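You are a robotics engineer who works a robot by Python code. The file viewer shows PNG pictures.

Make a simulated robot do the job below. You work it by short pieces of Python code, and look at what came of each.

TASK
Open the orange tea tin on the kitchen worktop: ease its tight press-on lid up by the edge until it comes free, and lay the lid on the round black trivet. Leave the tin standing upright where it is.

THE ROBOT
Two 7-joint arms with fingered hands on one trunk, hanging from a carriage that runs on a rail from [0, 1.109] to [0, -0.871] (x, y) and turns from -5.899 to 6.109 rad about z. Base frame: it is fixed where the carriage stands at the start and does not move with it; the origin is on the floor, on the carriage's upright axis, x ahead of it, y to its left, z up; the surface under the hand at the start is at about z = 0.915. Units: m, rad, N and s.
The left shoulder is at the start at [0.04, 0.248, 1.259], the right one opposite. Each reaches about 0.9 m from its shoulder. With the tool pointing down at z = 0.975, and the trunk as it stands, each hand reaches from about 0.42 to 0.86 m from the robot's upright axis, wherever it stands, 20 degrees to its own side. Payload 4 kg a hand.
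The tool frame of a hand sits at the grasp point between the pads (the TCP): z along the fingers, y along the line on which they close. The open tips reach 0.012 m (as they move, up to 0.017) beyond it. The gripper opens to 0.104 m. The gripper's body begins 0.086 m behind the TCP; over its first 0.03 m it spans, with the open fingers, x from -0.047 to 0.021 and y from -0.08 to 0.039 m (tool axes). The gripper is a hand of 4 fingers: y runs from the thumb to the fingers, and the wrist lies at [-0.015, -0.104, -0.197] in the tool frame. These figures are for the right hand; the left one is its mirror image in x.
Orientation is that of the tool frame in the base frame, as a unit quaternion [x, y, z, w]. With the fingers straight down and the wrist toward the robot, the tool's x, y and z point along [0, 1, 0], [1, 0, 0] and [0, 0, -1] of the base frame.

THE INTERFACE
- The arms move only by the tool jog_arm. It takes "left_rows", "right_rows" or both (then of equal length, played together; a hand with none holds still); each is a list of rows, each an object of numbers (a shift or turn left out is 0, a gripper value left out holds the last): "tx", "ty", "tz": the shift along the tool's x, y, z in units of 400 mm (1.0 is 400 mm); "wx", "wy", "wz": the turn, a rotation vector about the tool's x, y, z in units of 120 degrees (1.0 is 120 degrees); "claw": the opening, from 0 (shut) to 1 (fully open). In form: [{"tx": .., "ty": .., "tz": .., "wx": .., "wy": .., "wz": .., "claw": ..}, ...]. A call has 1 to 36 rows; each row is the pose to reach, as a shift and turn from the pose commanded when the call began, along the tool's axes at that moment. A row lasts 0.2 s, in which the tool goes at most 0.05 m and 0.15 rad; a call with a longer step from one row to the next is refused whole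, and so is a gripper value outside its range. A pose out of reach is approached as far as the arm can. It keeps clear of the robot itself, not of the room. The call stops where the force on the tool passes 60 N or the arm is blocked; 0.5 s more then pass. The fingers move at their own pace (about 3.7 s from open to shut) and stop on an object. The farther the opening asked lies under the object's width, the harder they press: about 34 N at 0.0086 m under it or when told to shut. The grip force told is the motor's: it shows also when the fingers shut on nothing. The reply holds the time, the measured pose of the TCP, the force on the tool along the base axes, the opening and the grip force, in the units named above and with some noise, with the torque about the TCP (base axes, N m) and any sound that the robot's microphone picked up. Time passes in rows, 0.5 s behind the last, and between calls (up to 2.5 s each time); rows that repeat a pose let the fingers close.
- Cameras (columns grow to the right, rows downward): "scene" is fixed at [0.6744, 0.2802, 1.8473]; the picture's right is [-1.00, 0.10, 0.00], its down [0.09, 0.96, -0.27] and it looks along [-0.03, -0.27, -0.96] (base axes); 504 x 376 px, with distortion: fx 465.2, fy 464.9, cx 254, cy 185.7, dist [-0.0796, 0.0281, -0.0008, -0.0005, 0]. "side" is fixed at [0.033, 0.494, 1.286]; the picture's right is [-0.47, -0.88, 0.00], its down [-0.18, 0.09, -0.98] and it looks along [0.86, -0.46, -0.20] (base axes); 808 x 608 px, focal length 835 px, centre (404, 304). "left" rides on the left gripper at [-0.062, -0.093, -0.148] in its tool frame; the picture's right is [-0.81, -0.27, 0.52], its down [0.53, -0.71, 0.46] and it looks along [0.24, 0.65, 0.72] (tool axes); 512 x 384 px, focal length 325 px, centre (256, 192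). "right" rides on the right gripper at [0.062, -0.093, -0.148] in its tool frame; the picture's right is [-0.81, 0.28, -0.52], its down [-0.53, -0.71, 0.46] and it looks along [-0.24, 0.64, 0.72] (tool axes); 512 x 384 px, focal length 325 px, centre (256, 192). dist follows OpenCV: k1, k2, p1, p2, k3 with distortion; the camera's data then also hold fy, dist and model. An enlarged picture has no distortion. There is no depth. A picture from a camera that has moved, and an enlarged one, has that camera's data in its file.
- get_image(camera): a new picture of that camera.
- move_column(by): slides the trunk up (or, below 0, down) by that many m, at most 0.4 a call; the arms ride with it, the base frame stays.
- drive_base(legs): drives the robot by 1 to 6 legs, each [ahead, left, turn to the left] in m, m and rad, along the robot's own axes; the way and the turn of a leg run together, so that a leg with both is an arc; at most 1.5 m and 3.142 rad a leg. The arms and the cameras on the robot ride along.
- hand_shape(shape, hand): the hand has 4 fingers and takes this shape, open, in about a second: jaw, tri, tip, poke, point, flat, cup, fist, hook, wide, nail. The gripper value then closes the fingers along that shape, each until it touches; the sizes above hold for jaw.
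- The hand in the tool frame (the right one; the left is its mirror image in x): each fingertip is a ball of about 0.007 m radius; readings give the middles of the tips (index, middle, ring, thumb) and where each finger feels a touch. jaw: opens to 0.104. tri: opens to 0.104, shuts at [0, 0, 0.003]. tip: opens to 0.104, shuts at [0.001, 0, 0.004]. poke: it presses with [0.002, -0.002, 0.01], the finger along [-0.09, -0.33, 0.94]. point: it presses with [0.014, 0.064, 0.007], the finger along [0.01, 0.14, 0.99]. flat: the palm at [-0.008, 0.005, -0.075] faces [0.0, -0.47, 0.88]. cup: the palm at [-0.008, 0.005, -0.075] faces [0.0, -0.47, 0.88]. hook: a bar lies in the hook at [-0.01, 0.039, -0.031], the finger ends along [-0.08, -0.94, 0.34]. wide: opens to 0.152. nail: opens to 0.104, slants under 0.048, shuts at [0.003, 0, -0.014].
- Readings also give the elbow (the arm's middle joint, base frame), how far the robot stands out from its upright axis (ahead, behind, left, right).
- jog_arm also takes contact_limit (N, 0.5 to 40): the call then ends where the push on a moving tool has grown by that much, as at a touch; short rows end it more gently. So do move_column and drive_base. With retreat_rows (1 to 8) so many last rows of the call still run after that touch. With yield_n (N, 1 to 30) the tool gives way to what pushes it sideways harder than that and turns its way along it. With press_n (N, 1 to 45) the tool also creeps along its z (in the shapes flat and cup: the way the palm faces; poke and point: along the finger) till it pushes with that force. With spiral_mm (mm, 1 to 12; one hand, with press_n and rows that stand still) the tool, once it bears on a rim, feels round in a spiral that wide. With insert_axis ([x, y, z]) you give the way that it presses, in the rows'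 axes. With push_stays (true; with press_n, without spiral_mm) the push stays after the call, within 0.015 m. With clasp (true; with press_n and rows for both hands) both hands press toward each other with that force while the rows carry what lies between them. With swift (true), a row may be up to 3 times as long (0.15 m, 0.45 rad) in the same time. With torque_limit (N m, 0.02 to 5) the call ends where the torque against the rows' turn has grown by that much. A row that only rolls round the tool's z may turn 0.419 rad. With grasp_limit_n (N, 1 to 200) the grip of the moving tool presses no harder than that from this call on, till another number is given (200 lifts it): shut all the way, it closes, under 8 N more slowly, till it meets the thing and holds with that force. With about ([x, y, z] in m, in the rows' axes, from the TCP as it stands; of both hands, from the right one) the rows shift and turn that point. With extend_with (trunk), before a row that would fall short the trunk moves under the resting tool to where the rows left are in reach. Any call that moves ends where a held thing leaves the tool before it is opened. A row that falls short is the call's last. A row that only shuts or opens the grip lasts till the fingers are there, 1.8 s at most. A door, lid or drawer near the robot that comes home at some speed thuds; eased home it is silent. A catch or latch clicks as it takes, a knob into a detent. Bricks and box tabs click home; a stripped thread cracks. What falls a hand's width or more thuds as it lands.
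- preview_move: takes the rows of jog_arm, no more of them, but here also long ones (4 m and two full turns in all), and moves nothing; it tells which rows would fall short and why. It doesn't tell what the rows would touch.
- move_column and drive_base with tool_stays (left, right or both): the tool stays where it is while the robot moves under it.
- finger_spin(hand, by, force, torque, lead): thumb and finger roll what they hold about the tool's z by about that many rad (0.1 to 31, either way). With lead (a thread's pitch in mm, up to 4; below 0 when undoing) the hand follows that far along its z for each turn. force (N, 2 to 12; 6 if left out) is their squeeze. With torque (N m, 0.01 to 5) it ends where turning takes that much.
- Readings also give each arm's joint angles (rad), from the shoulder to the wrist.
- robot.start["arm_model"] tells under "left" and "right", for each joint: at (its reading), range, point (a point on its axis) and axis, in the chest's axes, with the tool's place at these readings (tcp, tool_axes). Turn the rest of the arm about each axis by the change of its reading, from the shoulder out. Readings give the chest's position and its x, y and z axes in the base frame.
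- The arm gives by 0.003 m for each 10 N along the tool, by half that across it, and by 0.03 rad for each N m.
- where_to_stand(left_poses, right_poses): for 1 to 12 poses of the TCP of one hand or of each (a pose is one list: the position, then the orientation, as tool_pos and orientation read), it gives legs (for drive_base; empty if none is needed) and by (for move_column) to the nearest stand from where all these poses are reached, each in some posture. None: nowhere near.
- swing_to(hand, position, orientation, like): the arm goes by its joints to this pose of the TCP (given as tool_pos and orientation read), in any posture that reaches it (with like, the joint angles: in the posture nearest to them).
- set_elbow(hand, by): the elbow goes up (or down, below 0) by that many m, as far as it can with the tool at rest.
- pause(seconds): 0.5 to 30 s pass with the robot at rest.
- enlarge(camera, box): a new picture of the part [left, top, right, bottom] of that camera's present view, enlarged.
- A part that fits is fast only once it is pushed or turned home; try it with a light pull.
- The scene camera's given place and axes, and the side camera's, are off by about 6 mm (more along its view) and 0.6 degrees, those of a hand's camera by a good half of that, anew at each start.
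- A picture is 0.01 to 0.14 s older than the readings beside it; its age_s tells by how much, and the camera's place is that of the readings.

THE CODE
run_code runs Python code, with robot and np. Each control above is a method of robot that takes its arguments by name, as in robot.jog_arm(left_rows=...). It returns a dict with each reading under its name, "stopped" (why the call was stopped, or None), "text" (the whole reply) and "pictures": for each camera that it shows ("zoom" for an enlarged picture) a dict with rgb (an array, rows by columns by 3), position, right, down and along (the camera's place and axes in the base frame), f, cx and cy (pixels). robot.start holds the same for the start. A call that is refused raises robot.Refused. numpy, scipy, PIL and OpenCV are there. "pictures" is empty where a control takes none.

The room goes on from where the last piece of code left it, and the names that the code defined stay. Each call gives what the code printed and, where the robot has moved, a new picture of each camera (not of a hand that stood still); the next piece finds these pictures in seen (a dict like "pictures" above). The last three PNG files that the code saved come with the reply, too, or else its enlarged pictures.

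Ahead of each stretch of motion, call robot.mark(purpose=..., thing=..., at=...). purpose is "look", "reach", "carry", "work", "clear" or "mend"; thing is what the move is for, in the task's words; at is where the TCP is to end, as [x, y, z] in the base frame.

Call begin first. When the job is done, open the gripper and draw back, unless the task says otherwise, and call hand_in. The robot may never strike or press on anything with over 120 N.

Request:
begin()

```text
The code runs in /workdir/runs/start0.
clock: 0.0
left_tool_pos: [0.5057, 0.3858, 1.1697]
left_orientation: [0.707, 0.707, 0.001, 0.0]
left_wrist_force: [1.2, -0.3, 1.2]
left_moment: [0.0, -0.02, 0.01]
left_opening: 0.1037
left_gripper_force: 0.1
left_shape: jaw
left_fingertips: [[-0.0061, 0.0584, 0.0018], [0.0106, 0.0591, 0.0035], [0.0279, 0.0598, 0.0007], [0.0001, -0.0586, 0.0016]]
left_joint angles: [0.618, 1.044, -0.08, 2.04, 1.049, -1.712, 0.445]
left_elbow: [0.1599, 0.5261, 1.1421]
right_tool_pos: [0.6494, -0.0888, 1.161]
right_orientation: [0.707, 0.707, 0.0, 0.0]
right_wrist_force: [0.6, -0.3, -0.1]
right_moment: [0.02, 0.0, 0.01]
right_opening: 0.1035
right_gripper_force: 0.2
right_shape: jaw
right_fingertips: [[0.0061, 0.0579, 0.0034], [-0.011, 0.0588, 0.0034], [-0.0276, 0.0593, -0.0003], [-0.0001, -0.0586, 0.0027]]
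right_joint angles: [1.368, 0.415, -1.021, 1.513, -2.332, 1.618, -2.285]
right_elbow: [0.3422, -0.3561, 1.2146]
trunk travel left (down, up): [-0.541, 0.222]
robot x, y, heading: [0.0018, -0.0025, 0.002]
stands out: [0.725, 0.094, 0.609, 0.437]
chest position: [0.0, -0.0001, 1.2596]
chest axes: [[1.0, 0.0, 0.0], [0.0, 1.0, 0.0], [0.0, 0.0, 1.0]]
at 0 s; pictures: scene, right, left, side
```

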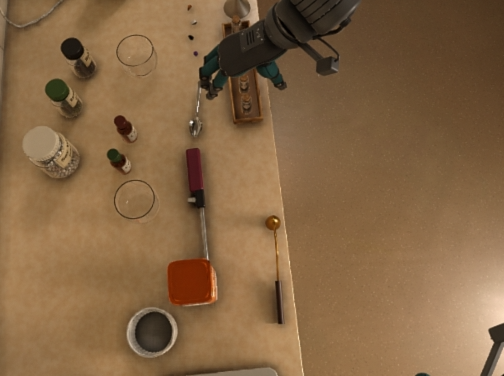

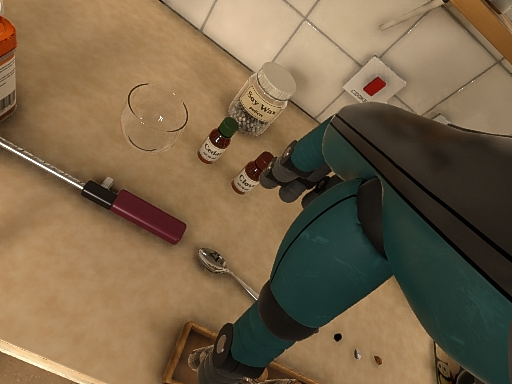

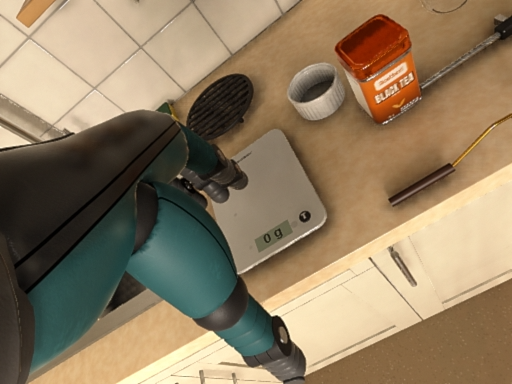

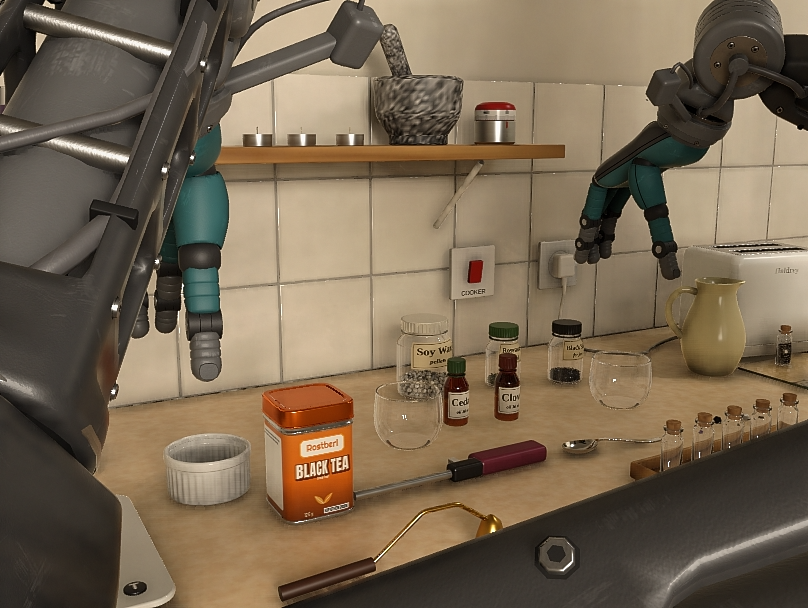

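```python
from PIL import Image
import json
st=robot.start
print(st.keys())
print(st['arm_model'])
for k,p in st['pictures'].items():
    print(k,{a:(np.round(b,4).tolist() if a!='rgb' and not isinstance(b,str) else None) for a,b in p.items()})
def zoom(cam,box,name=None):
    r=robot.enlarge(camera=cam,box=box)
    p=r['pictures']['zoom']
    if name: Image.fromarray(p['rgb']).save(name)
    return p
z_side=zoom('side',[230,360,400,540],'z_side.png')
z_scene=zoom('scene',[140,230,250,330],'z_scene.png')
z_left=zoom('left',[310,0,450,135],'z_left.png')
for p in (z_side,z_scene,z_left):
    print(p['rgb'].shape,{a:b for a,b in p.items() if a!='rgb'})
```

```text
dict_keys(['stopped', 'text', 'clock', 'left_tool_pos', 'left_orientation', 'left_wrist_force', 'left_moment', 'left_opening', 'left_gripper_force', 'left_shape', 'left_fingertips', 'left_joint angles', 'left_elbow', 'right_tool_pos', 'right_orientation', 'right_wrist_force', 'right_moment', 'right_opening', 'right_gripper_force', 'right_shape', 'right_fingertips', 'right_joint angles', 'right_elbow', 'trunk travel left (down, up)', 'robot x, y, heading', 'stands out', 'chest position', 'chest axes', 'pictures', 'arm_model'])
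{'left': {'at': [0.6182, 1.04301, -0.07976, 2.03994, 1.04894, -1.71252, 0.44506], 'range': [[-1.15192, 2.96706], [-0.40143, 2.56563], [-2.56563, 2.56563], [0.03491, 2.51327], [-2.86234, 2.86234], [-2.00713, 2.00713], [-3.00197, 3.00197]], 'point': [[0.04, 0.1765, 0.0], [0.04, 0.2483, 0.0], [0.0684, 0.3324, -0.0399], [0.1609, 0.5274, -0.1171], [0.2514, 0.5025, -0.0479], [0.4016, 0.4006, 0.1076], [0.4348, 0.4007, 0.0637]], 'axis': [[0.0, -1.0, 0.0], [0.815, 0.0, 0.5795], [-0.2919, -0.8639, 0.4105], [0.4342, -0.5021, -0.748], [-0.6282, 0.4263, -0.6508], [-0.3432, -0.9026, -0.2599], [-0.6025, -0.0007, 0.7981]], 'slides': [False, False, False, False, False, False, False], 'tcp': [0.5062, 0.3858, -0.0895], 'tool_axes': [[-0.0004, 1.0, 0.0006], [1.0, 0.0004, 0.0009], [0.0009, 0.0006, -1.0]]}, 'right': {'at': [1.36921, 0.41574, -1.02137, 1.51268, -2.33228, 1.61827, -2.28411], 'range': [[-1.15192, 2.96706], [-0.40143, 2.56563], [-2.56563, 2.56563], [0.03491, 2.51327], [-2.86234, 2.86234], [-2.00713, 2.00713], [-3.00197, 3.00197]], 'point': [[0.04, -0.1765, 0.0], [0.04, -0.2483, 0.0], [0.1272, -0.2876, -0.0178], [0.3444, -0.3553, -0.0458], [0.4267, -0.2842, -0.0037], [0.5446, -0.1036, 0.0993], [0.5777, -0.1036, 0.0554]], 'axis': [[0.0, -1.0, 0.0], [-0.2003, 0.0, -0.9797], [0.8963, -0.4039, -0.1832], [-0.0358, -0.4776, 0.8778], [0.4935, 0.7554, 0.4312], [-0.6042, 0.6543, -0.4548], [0.6015, 0.0002, -0.7989]], 'slides': [False, False, False, False, False, False, False], 'tcp': [0.649, -0.0886, -0.098], 'tool_axes': [[-0.0001, 1.0, 0.0002], [1.0, 0.0001, -0.0004], [-0.0004, 0.0002, -1.0]]}}
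scene {'position': [0.6744, 0.2802, 1.8473], 'right': [-0.9951, 0.0987, 0.0], 'down': [0.0949, 0.9577, -0.2717], 'along': [-0.0268, -0.2704, -0.9624], 'f': 465.2, 'cx': 254.0, 'cy': 185.7, 'fy': 464.9, 'dist': [-0.0796, 0.0281, -0.0008, -0.0005, 0.0], 'model': None, 'age_s': 0.045, 'rgb': None}
right {'position': [0.5564, -0.0266, 1.3103], 'right': [0.2752, -0.8106, 0.5168], 'down': [-0.7141, -0.5323, -0.4547], 'along': [0.6437, -0.2439, -0.7254], 'f': 325.0, 'cx': 256.0, 'cy': 192.0, 'age_s': 0.042, 'rgb': None}
left {'position': [0.4131, 0.3239, 1.3181], 'right': [-0.2743, -0.8107, -0.5171], 'down': [-0.7128, 0.5324, -0.4566], 'along': [0.6456, 0.2434, -0.7239], 'f': 325.0, 'cx': 256.0, 'cy': 192.0, 'age_s': 0.028, 'rgb': None}
side {'position': [0.033, 0.494, 1.286], 'right': [-0.474, -0.8805, 0.0], 'down': [-0.1759, 0.0947, -0.9799], 'along': [0.8628, -0.4645, -0.1997], 'f': 835.2, 'cx': 404.0, 'cy': 304.0, 'age_s': 0.05, 'rgb': None}
(608, 808, 3) {'position': array([0.033, 0.494, 1.286]), 'right': array([-0.474 , -0.8805,  0.    ]), 'down': array([-0.1759,  0.0947, -0.9799]), 'along': array([ 0.8628, -0.4645, -0.1997]), 'f': 2821.2, 'cx': 704.6, 'cy': -189.2, 'age_s': 0.05}
(376, 504, 3) {'position': array([0.6744, 0.2802, 1.8473]), 'right': array([-0.9951,  0.0987,  0.    ]), 'down': array([ 0.0949,  0.9577, -0.2717]), 'along': array([-0.0268, -0.2704, -0.9624]), 'f': 1719.7, 'cx': 472.7, 'cy': -164.2, 'age_s': 0.045}
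(384, 512, 3) {'position': array([0.4131, 0.3239, 1.3181]), 'right': array([-0.2743, -0.8107, -0.5171]), 'down': array([-0.7128,  0.5324, -0.4566]), 'along': array([ 0.6456,  0.2434, -0.7239]), 'f': 924.4, 'cx': -96.7, 'cy': 546.1, 'age_s': 0.028}
at 0 s; pictures: z_side.png, z_scene.png, z_left.png
```

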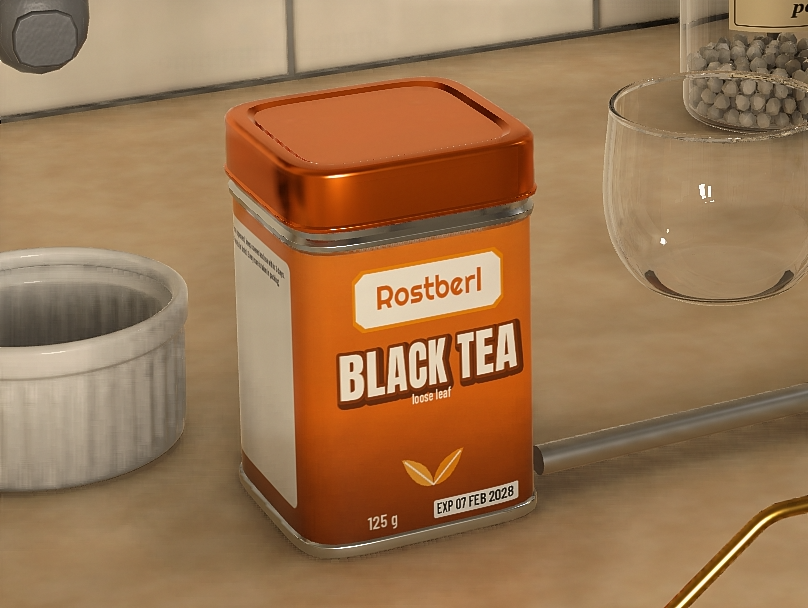

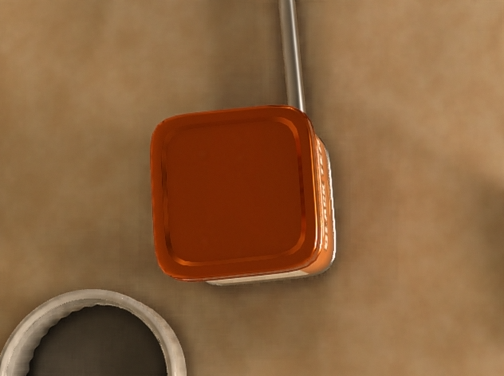

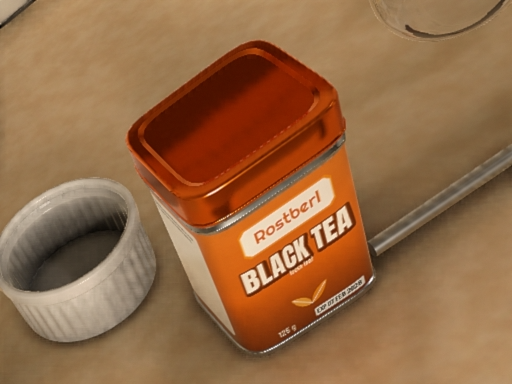

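```python
import cv2
from scipy.spatial.transform import Rotation as Rot
from scipy.optimize import least_squares
def ray(p,u,v):
    if 'dist' in p and p.get('dist') is not None:
        K=np.array([[p['f'],0,p['cx']],[0,p.get('fy',p['f']),p['cy']],[0,0,1]])
        x,y=cv2.undistortPoints(np.array([[[u,v]]],float),K,np.array(p['dist'],float))[0,0]
    else:
        x=(u-p['cx'])/p['f'];y=(v-p['cy'])/p['f']
    d=np.array(p['right'])*x+np.array(p['down'])*y+np.array(p['along'])
    return np.array(p['position']),d/np.linalg.norm(d)
def onz(p,u,v,z):
    o,d=ray(p,u,v);return o+d*(z-o[2])/d[2]
def proj(p,X):
    X=np.atleast_2d(X)-np.array(p['position'])
    x=X@np.array(p['right']);y=X@np.array(p['down']);z=X@np.array(p['along'])
    x=x/z;y=y/z
    if 'dist' in p and p.get('dist') is not None:
        k1,k2,p1,p2,k3=p['dist'];r2=x*x+y*y;c=1+k1*r2+k2*r2**2+k3*r2**3
        x,y=x*c+2*p1*x*y+p2*(r2+2*x*x),y*c+p1*(r2+2*y*y)+2*p2*x*y
    return np.stack([x*p['f']+p['cx'],y*p.get('fy',p['f'])+p['cy']],1)
def tri(obs):
    A=np.zeros((3,3));b=np.zeros(3);rs=[]
    for p,u,v in obs:
        o,d=ray(p,u,v);M=np.eye(3)-np.outer(d,d);A+=M;b+=M@o;rs.append((o,d))
    X=np.linalg.solve(A,b)
    return X,[float(np.linalg.norm(np.cross(X-o,d))) for o,d in rs]
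print(tri([(z_side,378,120),(z_scene,233,192),(z_left,232,120)]))
z_triv=zoom('left',[150,50,290,160],'z_triv.png')
z_edge=zoom('side',[255,375,365,457],'z_edge.png')
z_l2=zoom('left',[180,0,512,280],'z_l2.png')
```

```text
(array([0.77742172, 0.20590524, 1.03062391]), [0.003705028440065377, 0.006034275010066641, 0.002849709186595575])
at 0 s; pictures: z_triv.png, z_edge.png, z_l2.png
```

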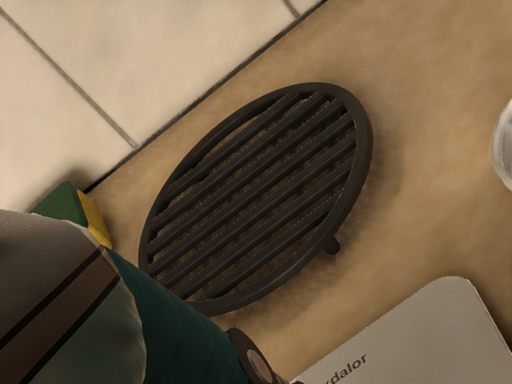

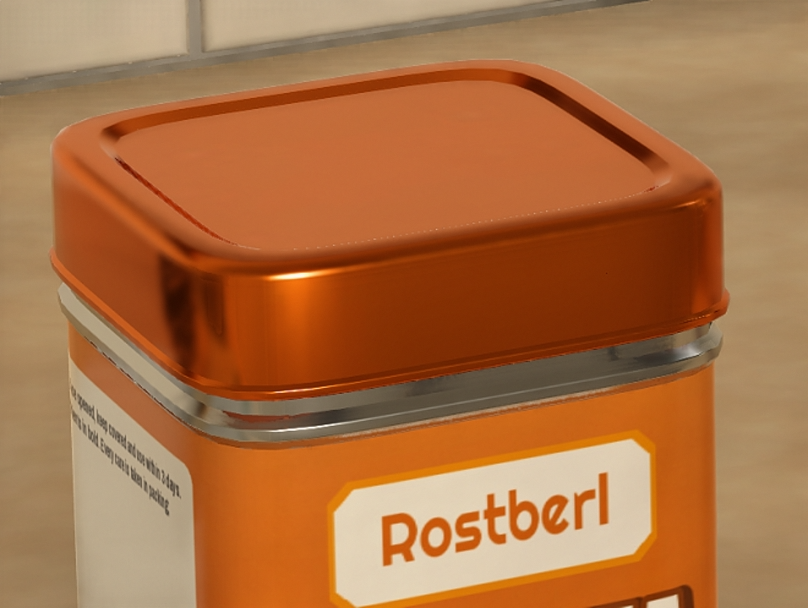

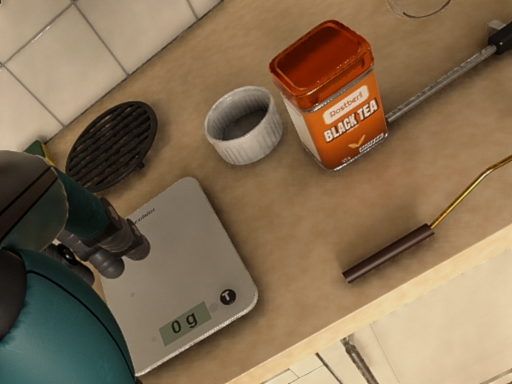

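```python
P=st['pictures']
sc=P['scene'];sd=P['side'];lf=P['left'];rt=P['right']
print('snuffer handle end',tri([(sc,280,323),(sd,283,593),(lf,391,203)]))
print('snuffer handle other',tri([(sc,278.5,281),(sd,374,564),(lf,454,166)]))
print('lighter tip',tri([(z_side,540,460),(z_left,374,248)]))
print('lighter end',tri([(sc,193,149),(sd,541,444),(rt,181,232)]))
print('ramekin rim centre',tri([(sc,152,332),(sd,207,448),(lf,313,84)]))
print('glass rim centre',tri([(sc,134,199),(sd,408,391),(rt,157,108)]))
print('green cap',tri([(sc,113,154),(sd,457,359),(rt,231,123)]))
print('red cap',tri([(sc,119,120),(sd,508,356),(rt,268,158)]))
print('spoon',tri([(sc,195,127),(sd,579,445),(rt,211,260)]))
for n,(u,v) in dict(e1=(304,375),e2=(283,200),e3=(265,50)).items(): print(n,onz(sc,u,v,0.915))
for u,v in [(512,166),(370,245),(300,283)]: print('edge l',onz(lf,u,v,0.915))
for z in (0.915,0.93,0.94):
    pts=np.array([onz(z_triv,u,v,z) for u,v in [(320,83),(372,135),(140,250),(200,145),(335,225),(260,293),(355,97),(270,95),(155,200)]])
    c=least_squares(lambda q:np.hypot(pts[:,0]-q[0],pts[:,1]-q[1])-q[2],[.9,.5,.07])
    print(z,c.x,np.round(c.fun,4))
print('wall',onz(z_triv,325,2,.915),onz(z_triv,90,190,.915))
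print('scale',[np.round(onz(lf,u,v,.935),3) for u,v in [(279,126),(330,220),(238,275)]])
for z in (1.02,1.03):
  print([np.round(onz(z_scene,u,v,z),4) for u,v in [(151,190),(230,107),(317,190),(240,278)]])
```

```text
snuffer handle end (array([0.62417395, 0.29293249, 0.92126194]), [0.005510881261550331, 0.005168348312264264, 0.0003627719327335564])
snuffer handle other (array([0.61901529, 0.21271208, 0.92961296]), [0.00629902901886724, 0.004754921913218573, 0.002571727270550533])
lighter tip (array([0.75780554, 0.16219785, 0.92377858]), [0.0017293720223032377, 0.001729372022303349])
lighter end (array([ 0.76520741, -0.07583447,  0.93164191]), [0.006951806734577403, 0.004651496843312128, 0.002798095481871638])
ramekin rim centre (array([0.8621379 , 0.28572283, 0.96237051]), [0.005395287752636411, 0.002804075590375254, 0.002636197757077399])
glass rim centre (array([0.88111549, 0.03564335, 0.97998489]), [0.0051593740933316146, 0.004147002741905159, 0.002736151040286711])
green cap (array([ 0.91608666, -0.05528719,  1.00016224]), [0.006512965946521142, 0.0037450929728745975, 0.0031508636672508052])
red cap (array([ 0.90337392, -0.12687741,  0.99782319]), [0.0062840905158461965, 0.0033524520140646706, 0.003469730710475751])
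spoon (array([ 0.75824119, -0.12900415,  0.92256828]), [0.007049016458232644, 0.0035972691909933264, 0.004741949958147909])
e1 [0.59095713 0.39832215 0.915     ]
e2 [0.59185961 0.05473434 0.915     ]
e3 [ 0.59159764 -0.30000446  0.915     ]
edge l [0.59226739 0.16269716 0.915     ]
edge l [0.59130972 0.34276571 0.915     ]
edge l [0.59191049 0.44753659 0.915     ]
0.915 [1.05672246 0.47083689 0.09390563] [ 0.0004  0.0009 -0.0009 -0.0014 -0.0001 -0.0003 -0.0006 -0.0002  0.0022]
0.93 [1.03277223 0.46536913 0.09041125] [ 0.0003  0.0009 -0.0008 -0.0014 -0.0001 -0.0003 -0.0006 -0.0002  0.0022]
0.94 [1.01680541 0.46172396 0.08808167] [ 0.0003  0.0009 -0.0008 -0.0013 -0.0001 -0.0003 -0.0006 -0.0002  0.0021]
wall [1.19571421 0.36606423 0.915     ] [1.19550308 0.58957153 0.915     ]
scale [array([0.855, 0.369, 0.935]), array([0.64 , 0.369, 0.935]), array([0.639, 0.524, 0.935])]
[array([0.8197, 0.2058, 1.02  ]), array([0.7802, 0.1705, 1.02  ]), array([0.7417, 0.2135, 1.02  ]), array([0.7804, 0.2502, 1.02  ])]
[array([0.818 , 0.2067, 1.03  ]), array([0.779 , 0.1718, 1.03  ]), array([0.7409, 0.2143, 1.03  ]), array([0.7791, 0.2505, 1.03  ])]
at 0 s; pictures: none, as the robot has not moved
```

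```python
def rsq(cx,cy,yaw,a,b,r,z,n=12):
    pts=[]
    for k,(sx,sy) in enumerate([(1,1),(-1,1),(-1,-1),(1,-1)]):
        for t in np.linspace(0,np.pi/2,n)+k*np.pi/2:
            pts.append([sx*(a-r)+r*np.cos(t),sy*(b-r)+r*np.sin(t)])
    pts=np.array(pts);c,s=np.cos(yaw),np.sin(yaw)
    return np.c_[cx+c*pts[:,0]-s*pts[:,1],cy+s*pts[:,0]+c*pts[:,1],np.full(len(pts),z)]
def orange(p):
    h=cv2.cvtColor(cv2.GaussianBlur(p['rgb'],(3,3),0),cv2.COLOR_RGB2HSV).astype(int)
    m=(((h[...,0]<=12)|(h[...,0]>170))&(h[...,1]>140))|((h[...,0]<=15)&(h[...,1]>190))
    m=cv2.morphologyEx(m.astype(np.uint8),cv2.MORPH_OPEN,np.ones((3,3),np.uint8))
    return m
def segd(poly,pts):
    a=poly;b=np.roll(poly,-1,0);out=[]
    for q in pts:
        d=b-a;t=np.clip(((q-a)*d).sum(1)/((d*d).sum(1)+1e-12),0,1)
        dist=np.linalg.norm(a+d*t[:,None]-q,axis=1).min()
        s=cv2.pointPolygonTest(poly.astype(np.float32),(float(q[0]),float(q[1])),False)
        out.append(-dist if s>0 else dist)
    return np.array(out)
def hull(p,X):
    uv=proj(p,X);i=cv2.convexHull(uv.astype(np.float32),returnPoints=False)[:,0];return uv[i]
def adj(p,d):
    q=dict(p);R=Rot.from_rotvec(d[3:6]).as_matrix()
    q['position']=np.array(p['position'])+d[:3]
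    for k in('right','down','along'):q[k]=R@np.array(p[k])
    return q
def contour(p):
    m=orange(p);cs,_=cv2.findContours(m,cv2.RETR_EXTERNAL,cv2.CHAIN_APPROX_NONE)
    cs=sorted(cs,key=cv2.contourArea)[::-1]
    return [c[:,0,:].astype(float) for c in cs[:3]]
ims=[]
for p in (z_side,z_scene,z_left):
    im=p['rgb'].copy()
    for c in contour(p): cv2.polylines(im,[c.astype(np.int32)],True,(0,255,0),1)
    ims.append(im)
for i,im in enumerate(ims): Image.fromarray(im).save(f'c{i}.png')
```

```text
at 0 s; pictures: c0.png, c1.png, c2.png
```

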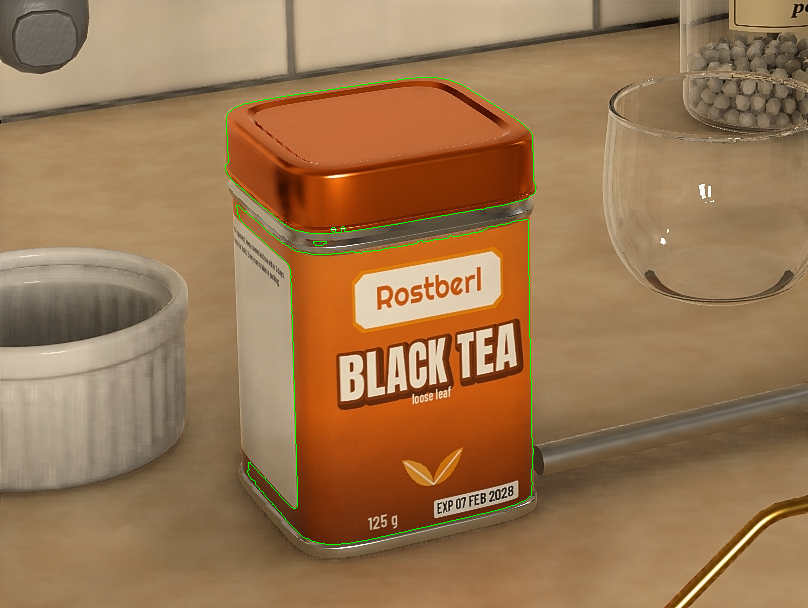

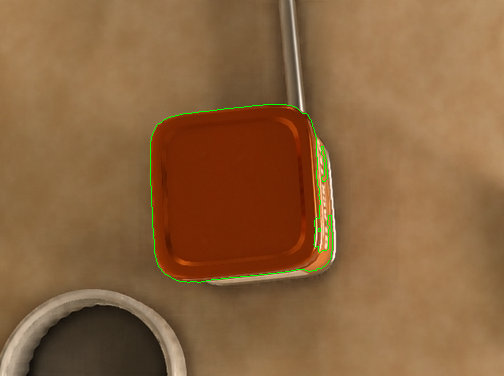

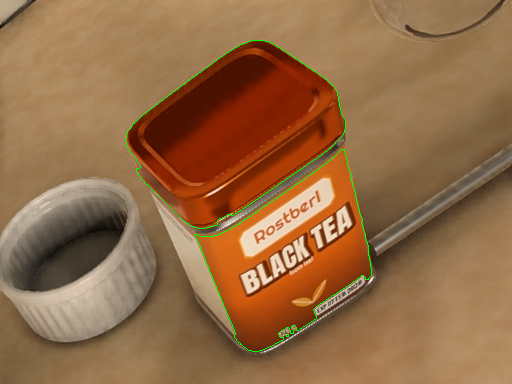

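```python
def topc(p):
    cs=[c for c in contour(p) if len(c)>200];return min(cs,key=lambda c:c[:,1].mean())
c_side=topc(z_side)[::14];c_left=topc(z_left)[::12]
c=topc(z_scene);c_scene=c[(c[:,0]<205)|((c[:,1]<125)&(c[:,0]<305))][::8]
c_scene=np.vstack([c_scene,[[250,277],[290,272],[319,190],[323,240]]])
b_side=np.array([[239,478],[265,516],[297,550],[330,559],[400,548],[470,533],[520,519],[537,503]],float)
b_left=np.array([[197,303],[215,327],[240,352],[258,357],[300,337],[350,306],[376,283]],float)
b_scene=np.array([[240,286],[290,280],[335,220],[332,180],[331,266]],float)
pts_obs=[[('sc',280,323),('sd',283,593),('lf',391,203)],[('sc',278.5,281),('sd',374,564),('lf',454,166)],
[('sc',193,149),('sd',541,444),('rt',181,232)],[('sc',152,332),('sd',207,448),('lf',313,84)],
[('sc',134,199),('sd',408,391),('rt',157,108)],[('sc',113,154),('sd',457,359),('rt',231,123)],[('sc',119,120),('sd',508,356),('rt',268,158)],[('sc',195,127),('sd',579,445),('rt',211,260)]]
def lidpts(q):
    cx,cy,yaw,a,b,r,zt,zb,z0=q[:9]
    return np.vstack([rsq(cx,cy,yaw,a-.0015,b-.0015,r-.0015,zt),rsq(cx,cy,yaw,a,b,r,zt-.002),rsq(cx,cy,yaw,a+.0004,b+.0004,r+.0004,zb)])
def bodypts(q):
    cx,cy,yaw,a,b,r,zt,zb,z0=q[:9]
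    return np.vstack([rsq(cx,cy,yaw,a,b,r,z0+.0005),rsq(cx,cy,yaw,a,b,r,zb)])
def res(q):
    D=q[9:].reshape(4,6);out=[]
    for p,d,cl,cb,s in((z_scene,D[0],c_scene,b_scene,2),(z_side,D[1],c_side,b_side,2.5),(z_left,D[2],c_left,b_left,2)):
        pp=adj(p,d);out+=list(segd(hull(pp,lidpts(q)),cl)/s);out+=list(segd(hull(pp,bodypts(q)),cb)/s)
    C=dict(sc=adj(sc,D[0]),sd=adj(sd,D[1]),lf=adj(lf,D[2]),rt=adj(rt,D[3]))
    for ob in pts_obs:
        X,_=tri([(C[k],u,v) for k,u,v in ob])
        for k,u,v in ob: out+=list((proj(C[k],X)[0]-[u,v])/1.5)
    for d,s in zip(D,(1,1,.55,.55)):
        out+=list(d[:3]/(.005*s))+list(d[3:]/(.007*s))
    out.append((q[8]-.915)/.002)
    return np.array(out)
q0=np.r_[.778,.208,0,.039,.039,.014,1.03,1.011,.915,np.zeros(24)]
f=least_squares(res,q0,x_scale=.01,diff_step=None,loss='soft_l1')
q=f.x;print(np.round(q[:9],4));print(np.round(q[9:].reshape(4,6),4));print(f.cost)
print(np.round(np.sqrt(np.diag(np.linalg.inv(f.jac.T@f.jac)))[:9],4))
D=q[9:].reshape(4,6);tinq=q[:9].copy()
for i,(p,d) in enumerate(((z_scene,D[0]),(z_side,D[1]),(z_left,D[2]))):
    im=p['rgb'].copy();pp=adj(p,d)
    for X in(lidpts(q),bodypts(q)): cv2.polylines(im,[np.round(hull(pp,X)).astype(np.int32)],True,(0,255,0),1)
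    Image.fromarray(im).save(f'c{i}.png')
```

```text
[ 0.7779  0.2035 -0.005   0.0381  0.0382  0.0155  1.0317  1.014   0.9149]
[[ 0.0007  0.0002 -0.0032 -0.009   0.0024 -0.0032]
 [-0.0016  0.002  -0.0006 -0.0002 -0.0022 -0.0001]
 [-0.0017 -0.0014  0.0008  0.0002  0.0011 -0.0009]
 [ 0.0021  0.0007  0.0004  0.0004 -0.0014  0.0007]]
14.88964197469289
[0.0031 0.0023 0.0079 0.0004 0.0003 0.0007 0.0017 0.0016 0.0018]
at 0 s; pictures: c0.png, c1.png, c2.png
```

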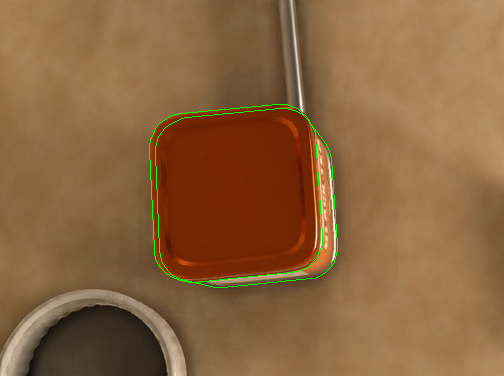

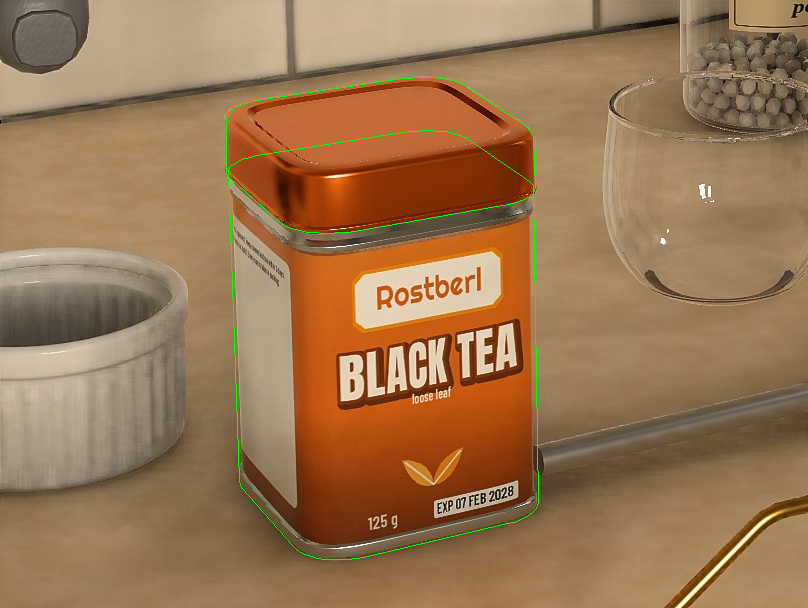

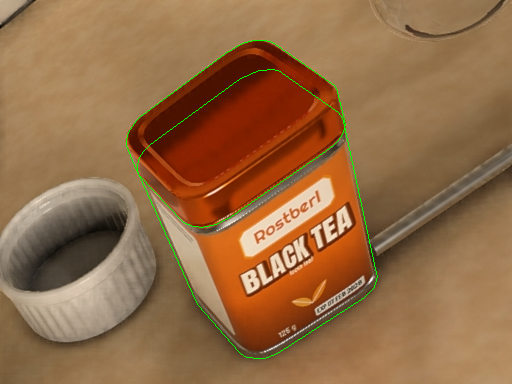

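```python
AM=st['arm_model']
def fk(hand,qj):
    m=AM[hand];R=np.eye(3);t=np.zeros(3);pts=[]
    for i in range(7):
        p=np.array(m['point'][i]);a=np.array(m['axis'][i]);a=a/np.linalg.norm(a)
        pts.append(R@p+t)
        Ri=Rot.from_rotvec(a*(qj[i]-m['at'][i])).as_matrix()
        t=R@(p-Ri@p)+t;R=R@Ri
    return R@np.array(m['tcp'])+t,R@np.array(m['tool_axes']).T,np.array(pts)
Rdown=np.array([[0,1,0],[1,0,0],[0,0,-1.]]).T
def Rx(d):return Rot.from_euler('x',d,degrees=True).as_matrix()
def Ry(d):return Rot.from_euler('y',d,degrees=True).as_matrix()
def Rz(d):return Rot.from_euler('z',d,degrees=True).as_matrix()
def pose(p,R):return [float(x) for x in p]+Rot.from_matrix(R).as_quat().tolist()
RL=Rx(-13)@Rdown;RR=Rx(65)@Rdown
print(RL[:,2],RR[:,2])
pL=np.array([.778,.197,1.026]);pR=np.array([.778,.196,.966])
for el in (0.04,.1,.2,.3,.4,.5,.6,.7,.8):
    qj=np.array(AM['left']['at']);qj[3]=el;_,_,pts=fk('left',qj);print(el,np.linalg.norm(pts[5]-pts[1]).round(4),end='; ')
print()
r=robot.where_to_stand(left_poses=[pose(pL,RL),pose(pL+[0,0,.05],RL)],right_poses=[pose(pR,RR),pose(pR+[0,-.06,.04],RR)]);print(r['text'])
for x in (1.0,1.015,1.03):
  for yaw in (0,25):
    r=robot.where_to_stand(left_poses=[pose([x,.46,.948],Rz(yaw)@RL),pose([x,.46,.99],Rz(yaw)@RL)]);print(x,yaw,r['text'])
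lfa=adj(z_triv,D[2])
print('foot',onz(lfa,333,250,.915))
sda=adj(sd,D[1])
def onx(p,u,v,x):
    o,d=ray(p,u,v);return o+d*(x-o[0])/d[0]
print('shelf',onx(sda,435,228,1.196),[onx(sda,565,150,x) for x in (1.03,1.06,1.09)],[onx(sda,480,163,x) for x in (1.03,1.06,1.09)])
print('shelf l',[onx(lf,20,20,x) for x in (1.03,1.1,1.196)])
print('tubes',[np.round(onx(sda,u,v,.655),3) for u,v in((672,420),(790,394))], onz(adj(sc,D[0]),248,122,.93))
```

```text
[ 0.         -0.22495105 -0.97437006] [ 0.          0.90630779 -0.42261826]
0.04 0.6771; 0.1 0.6782; 0.2 0.6787; 0.3 0.6776; 0.4 0.6747; 0.5 0.6702; 0.6 0.664; 0.7 0.6561; 0.8 0.6467; 
legs: None
by: None
1.0 0 legs: None
by: None
1.0 25 legs: [[-0.0001, 0.4502, 0.0], [0.0, 0.0, -1.571]]
by: -0.1
1.015 0 legs: None
by: None
1.015 25 legs: None
by: None
1.03 0 legs: None
by: None
1.03 25 legs: None
by: None
foot [0.95415167 0.43103506 0.915     ]
shelf [ 1.196      -0.18797697  1.13862173] [array([ 1.03      , -0.31369622,  1.26410017]), array([ 1.06      , -0.33802048,  1.26346037]), array([ 1.09      , -0.36234475,  1.26282056])] [array([ 1.03      , -0.16320548,  1.2474037 ]), array([ 1.06      , -0.18300871,  1.2462623 ]), array([ 1.09      , -0.20281195,  1.2451209 ])]
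shelf l [array([1.03      , 0.60171783, 1.26420588]), array([1.1       , 0.63324198, 1.25809048]), array([1.196     , 0.6764751 , 1.24970365])]
tubes [array([ 0.655, -0.17 ,  0.982]), array([ 0.655, -0.363,  0.982])] [ 0.64483845 -0.12759163  0.93      ]
at 0 s; pictures: scene, side
```

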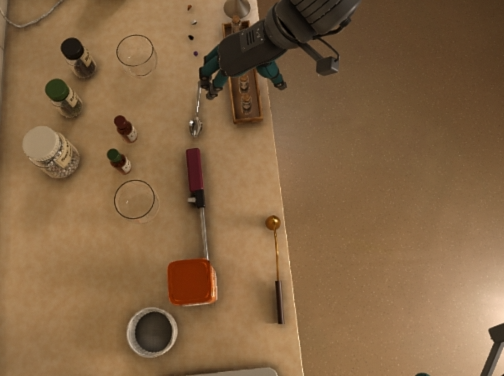

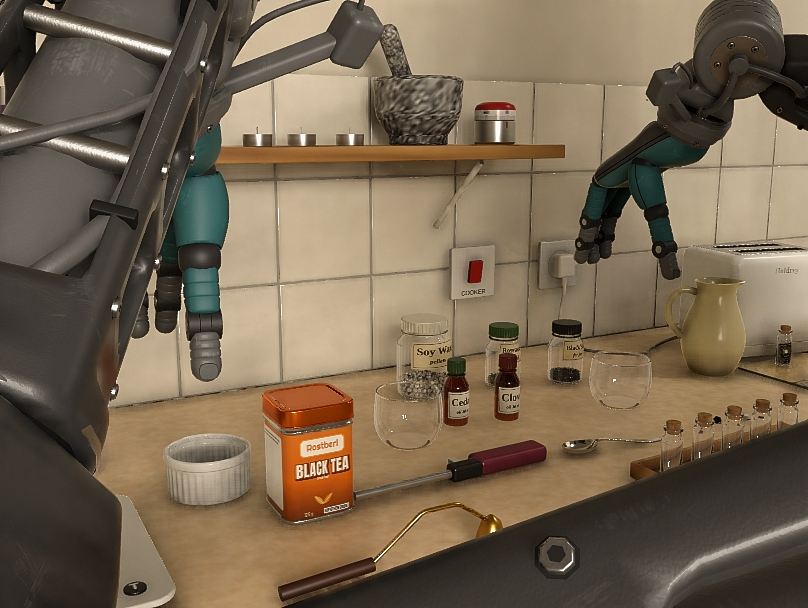

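```python
last=st
def cur(hand,r=None):
    r=r or last
    return np.array(r[hand+'_tool_pos'],float),Rot.from_quat(r[hand+'_orientation']).as_matrix()
def row(p0,R0,p,R,claw=None):
    t=R0.T@(np.array(p)-p0)/.4;w=Rot.from_matrix(R0.T@R).as_rotvec()/np.radians(120)
    d=dict(tx=t[0],ty=t[1],tz=t[2],wx=w[0],wy=w[1],wz=w[2]);d={k:float(v) for k,v in d.items()}
    if claw is not None:d['claw']=float(claw)
    return d
WR={'left':np.array([.015,-.104,-.197]),'right':np.array([-.015,-.104,-.197])}
p0,R0=cur('left')
for x in (.77,.78,.79,.80,.81,.82):
    p=np.array([x,.2,1.07]);w=p+RL@WR['left']
    r=robot.preview_move(left_rows=[row(p0,R0,p,RL)])
    print(x,np.linalg.norm(w-[.04,.248,1.2596]).round(4),r['text'])
for y0,dz in((.14,-.12),(.14,-.10)):
    sh=np.array([0,y0,dz])
    for hand,p,R in(('left',pL,RL),('left',pL+[0,0,.05],RL),('right',pR,RR)):
        w=p-sh+R@WR[hand];s=np.array([.04,.248 if hand=='left' else -.248,1.2596])
        r=robot.preview_move(**{hand+'_rows':[row(*cur(hand),p-sh,R)]})
        print(y0,dz,hand,np.linalg.norm(w-s).round(4),r['text'])
    r=robot.preview_move(left_rows=[row(*cur('left'),pL-sh+[0,0,.05],RL),row(*cur('left'),pL-sh,RL)],right_rows=[row(*cur('right'),pR-sh+[0,-.06,.03],RR),row(*cur('right'),pR-sh,RR)]);print('both',r['text'])
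```

```text
0.77 0.6261 every row is in reach
left fingertips at the last pose, as now bent (base frame): [[0.829, 0.194, 1.069], [0.83, 0.21, 1.064], [0.831, 0.227, 1.064], [0.712, 0.2, 1.068]]
0.78 0.6361 every row is in reach
left fingertips at the last pose, as now bent (base frame): [[0.839, 0.194, 1.069], [0.84, 0.21, 1.064], [0.841, 0.227, 1.064], [0.722, 0.2, 1.068]]
0.79 0.6461 every row is in reach
left fingertips at the last pose, as now bent (base frame): [[0.849, 0.194, 1.069], [0.85, 0.21, 1.064], [0.851, 0.227, 1.064], [0.732, 0.2, 1.068]]
0.8 0.6561 every row is in reach
left fingertips at the last pose, as now bent (base frame): [[0.859, 0.194, 1.069], [0.86, 0.21, 1.064], [0.861, 0.227, 1.064], [0.742, 0.2, 1.068]]
0.81 0.6661 every row is in reach
left fingertips at the last pose, as now bent (base frame): [[0.869, 0.194, 1.069], [0.87, 0.21, 1.064], [0.871, 0.227, 1.064], [0.752, 0.2, 1.068]]
0.82 0.6761 every row is in reach
left fingertips at the last pose, as now bent (base frame): [[0.879, 0.194, 1.069], [0.88, 0.21, 1.064], [0.881, 0.227, 1.064], [0.762, 0.2, 1.068]]
0.14 -0.12 left 0.6519 every row is in reach
left fingertips at the last pose, as now bent (base frame): [[0.837, 0.051, 1.145], [0.838, 0.067, 1.14], [0.839, 0.084, 1.14], [0.72, 0.057, 1.144]]
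0.14 -0.12 left 0.6596 every row is in reach
left fingertips at the last pose, as now bent (base frame): [[0.837, 0.051, 1.195], [0.838, 0.067, 1.19], [0.839, 0.084, 1.19], [0.72, 0.057, 1.194]]
0.14 -0.12 right 0.6534 every row is in reach
right fingertips at the last pose, as now bent (base frame): [[0.836, 0.062, 1.091], [0.837, 0.055, 1.075], [0.837, 0.044, 1.061], [0.719, 0.058, 1.086]]
both every row is in reach
left fingertips at the last pose, as now bent (base frame): [[0.837, 0.051, 1.145], [0.838, 0.067, 1.14], [0.839, 0.084, 1.14], [0.72, 0.057, 1.144]]
right fingertips at the last pose, as now bent (base frame): [[0.836, 0.062, 1.091], [0.837, 0.055, 1.075], [0.837, 0.044, 1.061], [0.719, 0.058, 1.086]]
0.14 -0.1 left 0.6499 every row is in reach
left fingertips at the last pose, as now bent (base frame): [[0.837, 0.051, 1.125], [0.838, 0.067, 1.12], [0.839, 0.084, 1.12], [0.72, 0.057, 1.124]]
0.14 -0.1 left 0.6561 every row is in reach
left fingertips at the last pose, as now bent (base frame): [[0.837, 0.051, 1.175], [0.838, 0.067, 1.17], [0.839, 0.084, 1.17], [0.72, 0.057, 1.174]]
0.14 -0.1 right 0.6569 every row is in reach
right fingertips at the last pose, as now bent (base frame): [[0.836, 0.062, 1.071], [0.837, 0.055, 1.055], [0.837, 0.044, 1.041], [0.719, 0.058, 1.066]]
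both every row is in reach
left fingertips at the last pose, as now bent (base frame): [[0.837, 0.051, 1.125], [0.838, 0.067, 1.12], [0.839, 0.084, 1.12], [0.72, 0.057, 1.124]]
right fingertips at the last pose, as now bent (base frame): [[0.836, 0.062, 1.071], [0.837, 0.055, 1.055], [0.837, 0.044, 1.041], [0.719, 0.058, 1.066]]
at 0 s; pictures: scene, side
```

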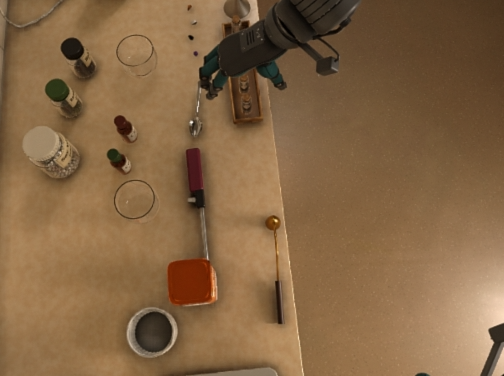

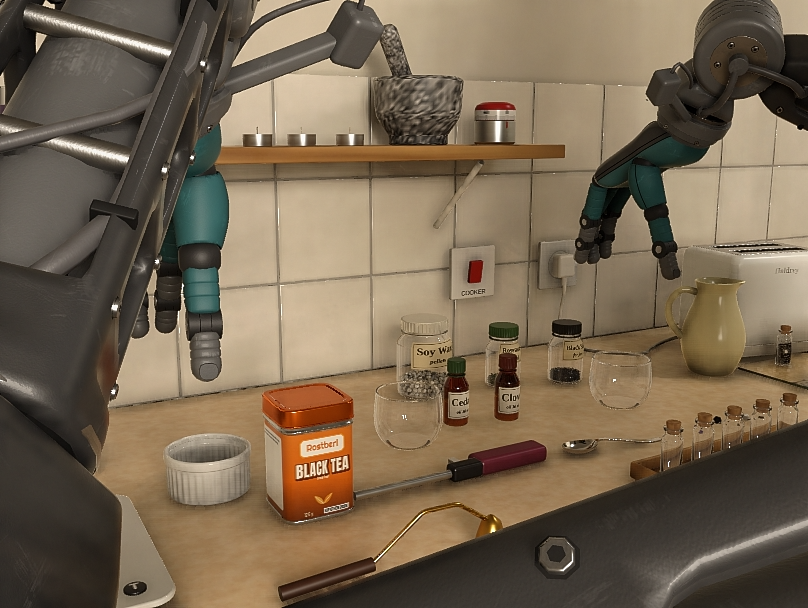

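```python
robot.mark(purpose="reach",thing="orange tea tin",at=[.778,.196,.966])
last=robot.drive_base(legs=[[0,.135,0]]);print(last['stopped'],last['robot x, y, heading'],list(last['pictures']))
pics_drive=last['pictures']
last=robot.move_column(by=-.115);print(last['text'])
```

```text
None [-0.0005, 0.1347, -0.0] []
clock: 3.6
left_tool_pos: [0.5067, 0.5193, 1.0563]
left_orientation: [0.707, 0.707, 0.001, 0.0]
left_wrist_force: [-0.7, 0.6, -0.2]
left_moment: [-0.02, 0.02, 0.0]
left_opening: 0.1037
left_gripper_force: 0.0
left_shape: jaw
left_fingertips: [[-0.0061, 0.0584, 0.0018], [0.0106, 0.0591, 0.0035], [0.0279, 0.0598, 0.0007], [0.0001, -0.0586, 0.0016]]
left_joint angles: [0.62, 1.042, -0.08, 2.04, 1.047, -1.714, 0.445]
left_elbow: [0.1643, 0.6596, 1.0279]
right_tool_pos: [0.6483, 0.0455, 1.0472]
right_orientation: [0.707, 0.707, 0.0, 0.0]
right_wrist_force: [-0.2, -0.4, 0.1]
right_moment: [-0.05, 0.01, 0.03]
right_opening: 0.1035
right_gripper_force: 0.0
right_shape: jaw
right_fingertips: [[0.0061, 0.0579, 0.0034], [-0.011, 0.0588, 0.0034], [-0.0276, 0.0593, -0.0003], [-0.0001, -0.0586, 0.0027]]
right_joint angles: [1.368, 0.417, -1.021, 1.513, -2.332, 1.618, -2.283]
right_elbow: [0.3439, -0.2222, 1.0976]
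trunk travel left (down, up): [-0.427, 0.336]
robot x, y, heading: [0.0006, 0.1303, -0.004]
stands out: [0.725, 0.094, 0.608, 0.437]
chest position: [0.0012, 0.1351, 1.1439]
chest axes: [[1.0, 0.0001, 0.0001], [-0.0001, 1.0, 0.0001], [-0.0001, -0.0001, 1.0]]
at 4 s; pictures: scene, right, left, side
```

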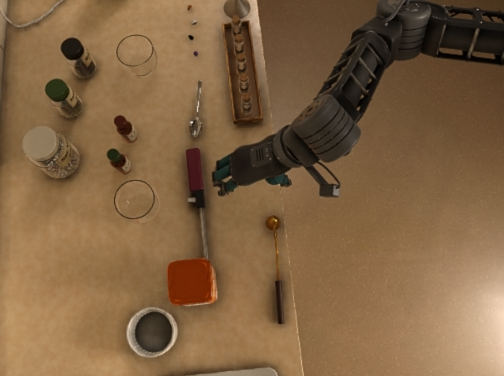

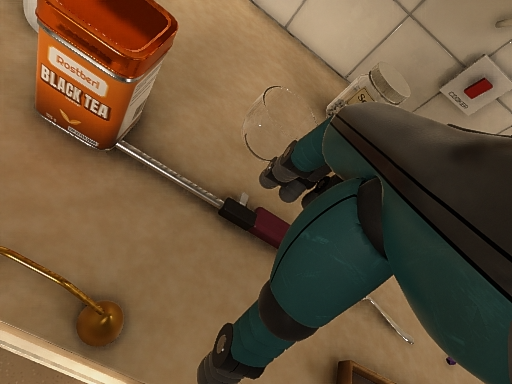

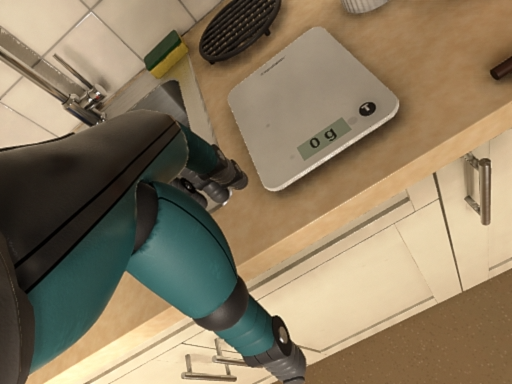

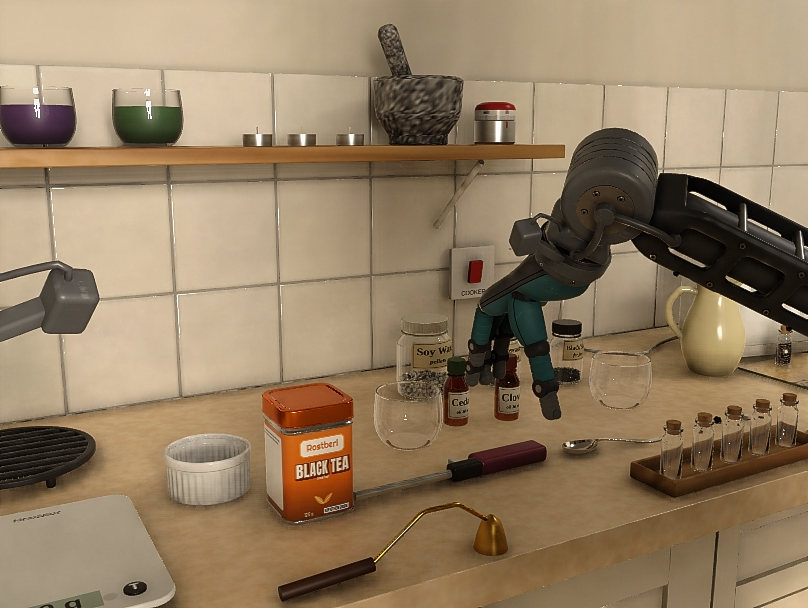

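```python
S1=dict(seen);last1=last
zt_s=zoom('side',[0,400,140,505],'zt_s.png')
zt_l=zoom('left',[180,0,300,90],'zt_l.png')
zr=zoom('right',[0,0,220,165])
im=zr['rgb'].copy();pp=adj(zr,D[3])
for X in(lidpts(tinq),bodypts(tinq)): cv2.polylines(im,[np.round(hull(pp,X)).astype(np.int32)],True,(0,255,0),1)
zf=zoom('side',[440,300,600,430]);im2=zf['rgb'].copy()
def tips(hand,r=None):
    r=r or last;p,R=cur(hand,r);return p+np.array(r[hand+'_fingertips'])@R.T
for t in tips('right'):
    uv=proj(adj(zf,D[1]),t)[0];rad=.007*zf['f']/((t-zf['position'])@zf['along'])
    cv2.circle(im2,tuple(np.round(uv).astype(int).tolist()),int(rad),(0,255,0),1)
o=np.zeros((608,808+512,3),np.uint8);o[:,:808]=im2;o[:384,808:]=im
Image.fromarray(o).save('o.png')
```

```text
at 4 s; pictures: zt_s.png, zt_l.png, o.png
```

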